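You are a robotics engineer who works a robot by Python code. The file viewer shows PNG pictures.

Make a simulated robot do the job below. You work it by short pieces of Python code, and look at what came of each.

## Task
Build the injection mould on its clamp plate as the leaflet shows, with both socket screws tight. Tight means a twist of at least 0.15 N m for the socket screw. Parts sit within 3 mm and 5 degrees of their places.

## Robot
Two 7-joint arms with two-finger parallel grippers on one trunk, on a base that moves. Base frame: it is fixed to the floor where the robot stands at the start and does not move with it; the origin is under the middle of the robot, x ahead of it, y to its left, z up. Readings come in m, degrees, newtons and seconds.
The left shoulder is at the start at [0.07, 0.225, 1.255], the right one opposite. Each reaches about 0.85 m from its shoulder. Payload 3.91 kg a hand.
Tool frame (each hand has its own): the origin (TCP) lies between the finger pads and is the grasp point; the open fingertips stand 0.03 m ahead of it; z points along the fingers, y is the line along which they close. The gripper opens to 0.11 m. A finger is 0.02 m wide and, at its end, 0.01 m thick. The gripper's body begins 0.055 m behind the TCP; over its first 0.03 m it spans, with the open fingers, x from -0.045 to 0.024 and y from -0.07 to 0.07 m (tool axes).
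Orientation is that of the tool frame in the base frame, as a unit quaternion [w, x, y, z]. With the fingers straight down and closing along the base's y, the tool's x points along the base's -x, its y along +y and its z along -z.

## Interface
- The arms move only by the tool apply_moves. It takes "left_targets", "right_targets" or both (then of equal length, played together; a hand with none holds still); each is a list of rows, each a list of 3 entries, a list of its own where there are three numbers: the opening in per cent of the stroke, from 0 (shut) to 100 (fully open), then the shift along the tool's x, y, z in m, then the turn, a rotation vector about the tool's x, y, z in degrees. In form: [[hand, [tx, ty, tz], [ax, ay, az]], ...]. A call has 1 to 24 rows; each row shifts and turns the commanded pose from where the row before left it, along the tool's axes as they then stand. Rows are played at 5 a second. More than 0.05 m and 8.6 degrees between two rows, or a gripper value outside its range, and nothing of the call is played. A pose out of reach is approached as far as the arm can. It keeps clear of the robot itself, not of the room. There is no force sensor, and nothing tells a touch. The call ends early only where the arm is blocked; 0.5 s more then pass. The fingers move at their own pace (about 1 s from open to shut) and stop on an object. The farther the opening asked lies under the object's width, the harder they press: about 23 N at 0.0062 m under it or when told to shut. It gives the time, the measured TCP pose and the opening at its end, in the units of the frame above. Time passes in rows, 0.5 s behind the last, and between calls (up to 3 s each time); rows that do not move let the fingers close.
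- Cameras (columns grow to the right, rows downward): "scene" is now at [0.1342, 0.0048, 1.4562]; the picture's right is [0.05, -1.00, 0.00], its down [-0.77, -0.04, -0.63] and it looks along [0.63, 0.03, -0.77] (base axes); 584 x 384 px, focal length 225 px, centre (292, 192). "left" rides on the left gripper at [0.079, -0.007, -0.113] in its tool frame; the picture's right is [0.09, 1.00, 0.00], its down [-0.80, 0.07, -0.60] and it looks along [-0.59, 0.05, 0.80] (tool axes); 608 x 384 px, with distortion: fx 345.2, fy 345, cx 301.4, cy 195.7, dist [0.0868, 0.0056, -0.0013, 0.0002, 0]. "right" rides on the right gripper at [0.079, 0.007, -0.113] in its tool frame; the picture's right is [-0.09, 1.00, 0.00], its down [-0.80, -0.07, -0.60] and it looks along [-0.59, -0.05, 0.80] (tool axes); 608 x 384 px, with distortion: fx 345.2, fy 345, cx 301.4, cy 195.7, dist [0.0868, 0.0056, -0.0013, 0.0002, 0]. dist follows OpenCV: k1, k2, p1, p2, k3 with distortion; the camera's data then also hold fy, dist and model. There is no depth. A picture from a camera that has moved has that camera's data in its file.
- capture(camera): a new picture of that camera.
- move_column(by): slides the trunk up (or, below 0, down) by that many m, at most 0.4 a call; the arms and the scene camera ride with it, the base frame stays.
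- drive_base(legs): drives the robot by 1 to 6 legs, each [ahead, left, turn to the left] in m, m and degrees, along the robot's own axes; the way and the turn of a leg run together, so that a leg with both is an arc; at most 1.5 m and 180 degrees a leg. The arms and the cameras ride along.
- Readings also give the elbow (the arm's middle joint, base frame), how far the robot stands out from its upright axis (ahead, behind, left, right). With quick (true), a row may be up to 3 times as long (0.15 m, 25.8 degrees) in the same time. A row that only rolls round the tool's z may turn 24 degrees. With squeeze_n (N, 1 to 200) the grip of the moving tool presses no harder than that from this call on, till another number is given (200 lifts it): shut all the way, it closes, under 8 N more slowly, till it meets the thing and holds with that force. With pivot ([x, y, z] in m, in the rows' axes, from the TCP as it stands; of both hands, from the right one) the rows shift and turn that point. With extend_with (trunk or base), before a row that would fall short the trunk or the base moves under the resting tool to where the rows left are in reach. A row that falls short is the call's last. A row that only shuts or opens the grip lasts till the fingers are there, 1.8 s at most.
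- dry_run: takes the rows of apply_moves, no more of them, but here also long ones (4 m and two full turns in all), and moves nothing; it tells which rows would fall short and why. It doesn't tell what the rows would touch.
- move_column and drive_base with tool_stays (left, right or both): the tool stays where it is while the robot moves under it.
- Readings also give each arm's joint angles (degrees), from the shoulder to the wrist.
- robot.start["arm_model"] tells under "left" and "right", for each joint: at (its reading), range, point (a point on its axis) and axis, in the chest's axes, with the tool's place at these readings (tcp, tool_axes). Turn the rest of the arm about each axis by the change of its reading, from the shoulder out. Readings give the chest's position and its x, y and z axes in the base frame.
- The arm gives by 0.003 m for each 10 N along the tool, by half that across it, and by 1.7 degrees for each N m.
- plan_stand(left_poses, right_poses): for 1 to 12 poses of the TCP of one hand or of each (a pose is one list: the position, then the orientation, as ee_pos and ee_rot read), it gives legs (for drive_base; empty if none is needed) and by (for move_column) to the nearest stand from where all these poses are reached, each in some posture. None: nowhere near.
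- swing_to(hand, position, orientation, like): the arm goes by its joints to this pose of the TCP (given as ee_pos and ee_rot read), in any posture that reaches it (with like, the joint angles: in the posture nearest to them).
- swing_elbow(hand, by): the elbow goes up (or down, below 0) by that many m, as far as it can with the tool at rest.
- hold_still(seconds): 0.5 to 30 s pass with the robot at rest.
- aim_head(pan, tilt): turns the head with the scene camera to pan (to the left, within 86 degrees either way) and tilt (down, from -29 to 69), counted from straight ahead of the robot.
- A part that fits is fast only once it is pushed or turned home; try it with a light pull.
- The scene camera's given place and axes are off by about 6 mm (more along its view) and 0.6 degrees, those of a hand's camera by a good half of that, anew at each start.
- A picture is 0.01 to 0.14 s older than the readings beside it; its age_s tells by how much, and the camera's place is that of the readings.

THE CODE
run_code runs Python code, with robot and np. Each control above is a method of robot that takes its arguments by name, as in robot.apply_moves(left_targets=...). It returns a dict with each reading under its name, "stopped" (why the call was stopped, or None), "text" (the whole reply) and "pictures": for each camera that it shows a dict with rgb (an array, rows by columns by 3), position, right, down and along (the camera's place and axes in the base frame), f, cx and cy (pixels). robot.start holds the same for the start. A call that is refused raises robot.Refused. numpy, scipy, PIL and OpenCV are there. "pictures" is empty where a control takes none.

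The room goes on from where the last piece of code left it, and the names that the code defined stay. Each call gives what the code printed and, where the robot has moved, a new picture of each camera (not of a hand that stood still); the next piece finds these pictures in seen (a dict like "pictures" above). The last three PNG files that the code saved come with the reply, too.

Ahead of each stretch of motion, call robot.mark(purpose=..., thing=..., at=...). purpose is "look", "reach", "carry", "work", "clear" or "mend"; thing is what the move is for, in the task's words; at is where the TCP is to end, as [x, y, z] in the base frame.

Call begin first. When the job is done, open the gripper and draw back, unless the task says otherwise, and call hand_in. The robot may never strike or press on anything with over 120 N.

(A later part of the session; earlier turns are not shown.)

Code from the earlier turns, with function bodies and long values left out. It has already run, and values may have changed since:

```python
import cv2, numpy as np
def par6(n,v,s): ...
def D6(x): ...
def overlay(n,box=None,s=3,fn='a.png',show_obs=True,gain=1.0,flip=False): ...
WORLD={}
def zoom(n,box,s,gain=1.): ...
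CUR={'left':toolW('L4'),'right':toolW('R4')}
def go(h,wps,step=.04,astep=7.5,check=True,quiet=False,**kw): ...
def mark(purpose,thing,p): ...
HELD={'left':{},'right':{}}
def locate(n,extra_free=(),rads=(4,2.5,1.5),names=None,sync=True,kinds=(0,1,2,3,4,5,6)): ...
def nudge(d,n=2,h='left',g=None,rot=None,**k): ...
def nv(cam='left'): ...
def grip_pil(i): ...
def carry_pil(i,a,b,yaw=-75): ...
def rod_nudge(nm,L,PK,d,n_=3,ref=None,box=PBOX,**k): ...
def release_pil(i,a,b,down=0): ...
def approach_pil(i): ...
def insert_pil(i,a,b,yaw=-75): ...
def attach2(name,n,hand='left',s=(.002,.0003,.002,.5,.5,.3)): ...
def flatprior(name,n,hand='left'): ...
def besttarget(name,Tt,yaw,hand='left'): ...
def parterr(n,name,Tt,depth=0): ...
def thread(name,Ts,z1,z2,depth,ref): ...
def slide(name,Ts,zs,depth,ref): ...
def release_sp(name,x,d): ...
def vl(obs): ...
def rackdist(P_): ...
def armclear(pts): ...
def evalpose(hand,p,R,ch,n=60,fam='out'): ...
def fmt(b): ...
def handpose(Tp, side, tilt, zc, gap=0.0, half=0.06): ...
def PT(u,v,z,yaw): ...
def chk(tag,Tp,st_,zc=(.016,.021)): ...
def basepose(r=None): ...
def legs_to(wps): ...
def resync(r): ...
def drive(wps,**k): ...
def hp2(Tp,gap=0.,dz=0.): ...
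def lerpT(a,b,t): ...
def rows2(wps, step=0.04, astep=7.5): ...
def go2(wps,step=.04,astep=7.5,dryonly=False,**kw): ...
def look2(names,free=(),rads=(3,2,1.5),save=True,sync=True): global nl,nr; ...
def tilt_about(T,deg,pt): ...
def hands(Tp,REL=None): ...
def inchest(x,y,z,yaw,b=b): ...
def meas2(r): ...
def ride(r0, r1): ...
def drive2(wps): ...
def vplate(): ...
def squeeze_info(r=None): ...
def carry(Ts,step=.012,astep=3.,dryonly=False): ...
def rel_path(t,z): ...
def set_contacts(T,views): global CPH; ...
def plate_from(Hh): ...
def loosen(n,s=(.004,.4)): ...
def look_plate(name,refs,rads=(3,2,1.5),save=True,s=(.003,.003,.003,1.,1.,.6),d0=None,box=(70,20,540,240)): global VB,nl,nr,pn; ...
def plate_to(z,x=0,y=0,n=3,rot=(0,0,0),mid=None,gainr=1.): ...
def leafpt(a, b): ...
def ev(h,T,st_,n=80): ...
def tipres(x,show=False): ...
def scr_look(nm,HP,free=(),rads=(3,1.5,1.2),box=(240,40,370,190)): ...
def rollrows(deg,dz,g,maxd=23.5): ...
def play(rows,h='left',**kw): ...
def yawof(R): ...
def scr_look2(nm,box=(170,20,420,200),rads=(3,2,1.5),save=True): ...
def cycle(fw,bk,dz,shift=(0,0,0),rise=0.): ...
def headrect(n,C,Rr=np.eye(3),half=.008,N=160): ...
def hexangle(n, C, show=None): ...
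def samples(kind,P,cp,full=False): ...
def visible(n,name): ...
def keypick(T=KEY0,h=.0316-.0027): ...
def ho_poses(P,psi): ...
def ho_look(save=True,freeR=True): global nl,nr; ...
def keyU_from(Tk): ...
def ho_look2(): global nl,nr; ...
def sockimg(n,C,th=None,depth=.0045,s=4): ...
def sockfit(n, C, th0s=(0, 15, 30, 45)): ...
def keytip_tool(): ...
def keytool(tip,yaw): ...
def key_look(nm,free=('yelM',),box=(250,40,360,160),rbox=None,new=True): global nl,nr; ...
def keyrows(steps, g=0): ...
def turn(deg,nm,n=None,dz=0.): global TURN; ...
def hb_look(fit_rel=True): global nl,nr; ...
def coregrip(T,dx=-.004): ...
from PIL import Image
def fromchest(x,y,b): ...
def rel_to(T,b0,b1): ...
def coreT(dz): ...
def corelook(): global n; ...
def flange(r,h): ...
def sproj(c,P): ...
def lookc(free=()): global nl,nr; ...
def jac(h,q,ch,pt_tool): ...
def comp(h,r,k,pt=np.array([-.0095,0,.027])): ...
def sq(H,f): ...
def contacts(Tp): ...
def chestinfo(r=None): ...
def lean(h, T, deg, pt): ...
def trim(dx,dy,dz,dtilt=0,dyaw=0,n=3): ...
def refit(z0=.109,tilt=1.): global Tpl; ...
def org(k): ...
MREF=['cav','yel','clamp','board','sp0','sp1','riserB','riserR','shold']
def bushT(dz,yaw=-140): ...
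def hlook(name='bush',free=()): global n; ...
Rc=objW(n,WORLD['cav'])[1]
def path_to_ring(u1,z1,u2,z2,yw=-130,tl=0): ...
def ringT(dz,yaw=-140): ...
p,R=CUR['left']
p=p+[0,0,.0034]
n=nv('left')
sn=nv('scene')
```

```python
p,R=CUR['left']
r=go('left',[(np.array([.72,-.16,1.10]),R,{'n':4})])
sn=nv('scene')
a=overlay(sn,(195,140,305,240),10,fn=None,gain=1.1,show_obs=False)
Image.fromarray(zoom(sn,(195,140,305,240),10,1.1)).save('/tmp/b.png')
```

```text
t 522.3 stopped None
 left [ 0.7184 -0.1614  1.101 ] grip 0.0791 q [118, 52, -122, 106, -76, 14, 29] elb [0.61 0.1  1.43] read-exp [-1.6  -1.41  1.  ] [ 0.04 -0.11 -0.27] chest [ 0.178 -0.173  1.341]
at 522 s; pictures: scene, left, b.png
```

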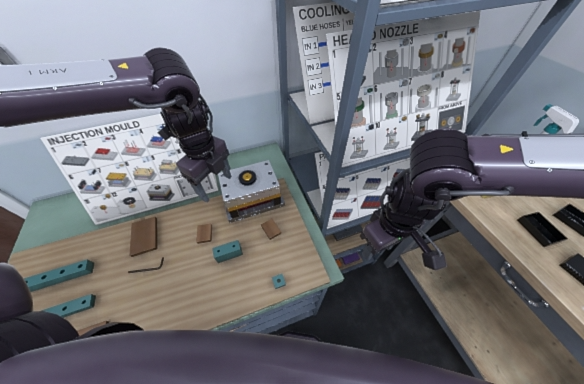

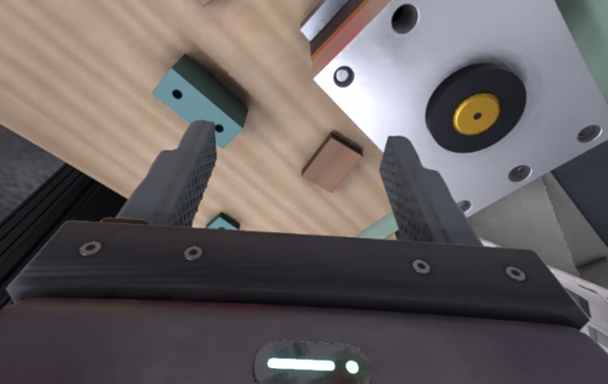

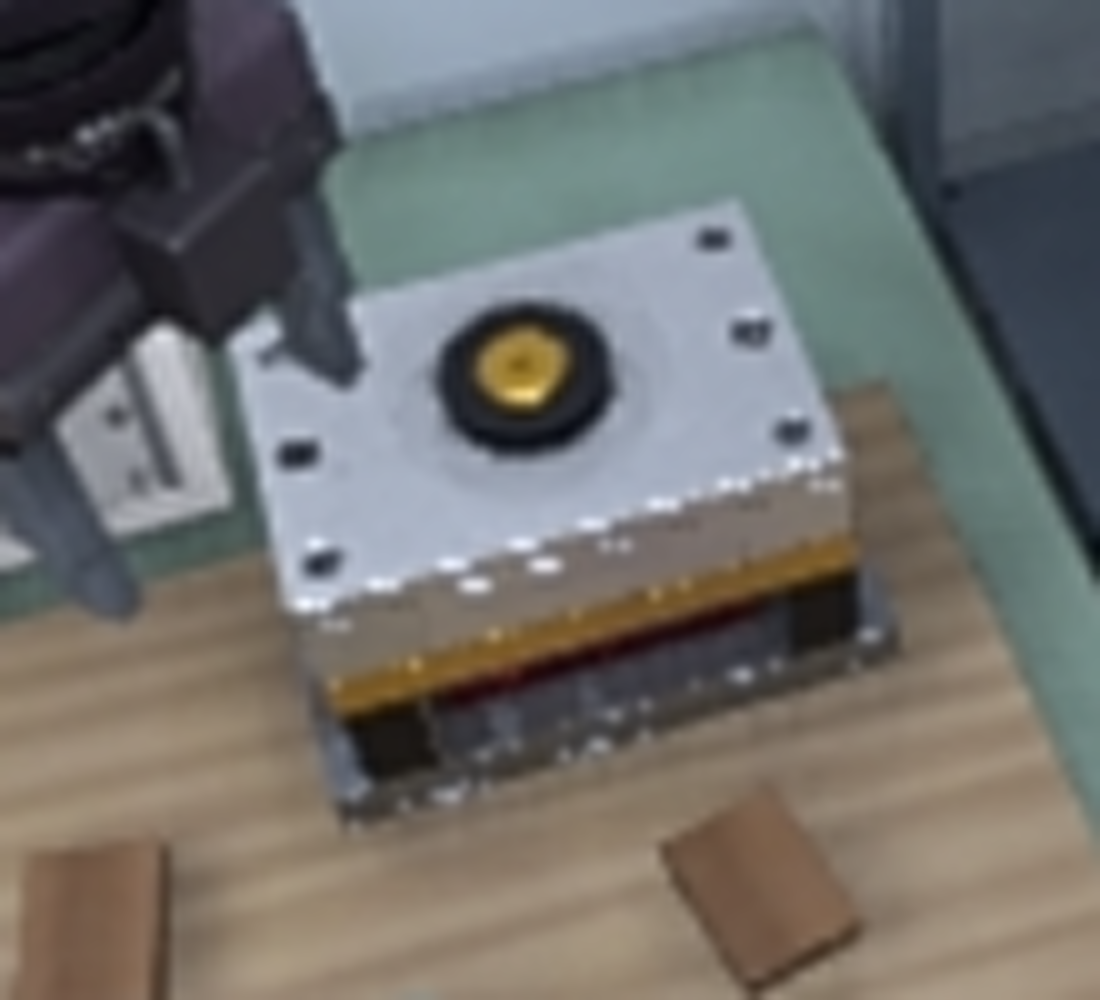

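Request:
hand_in()

```text
Handed in.
```

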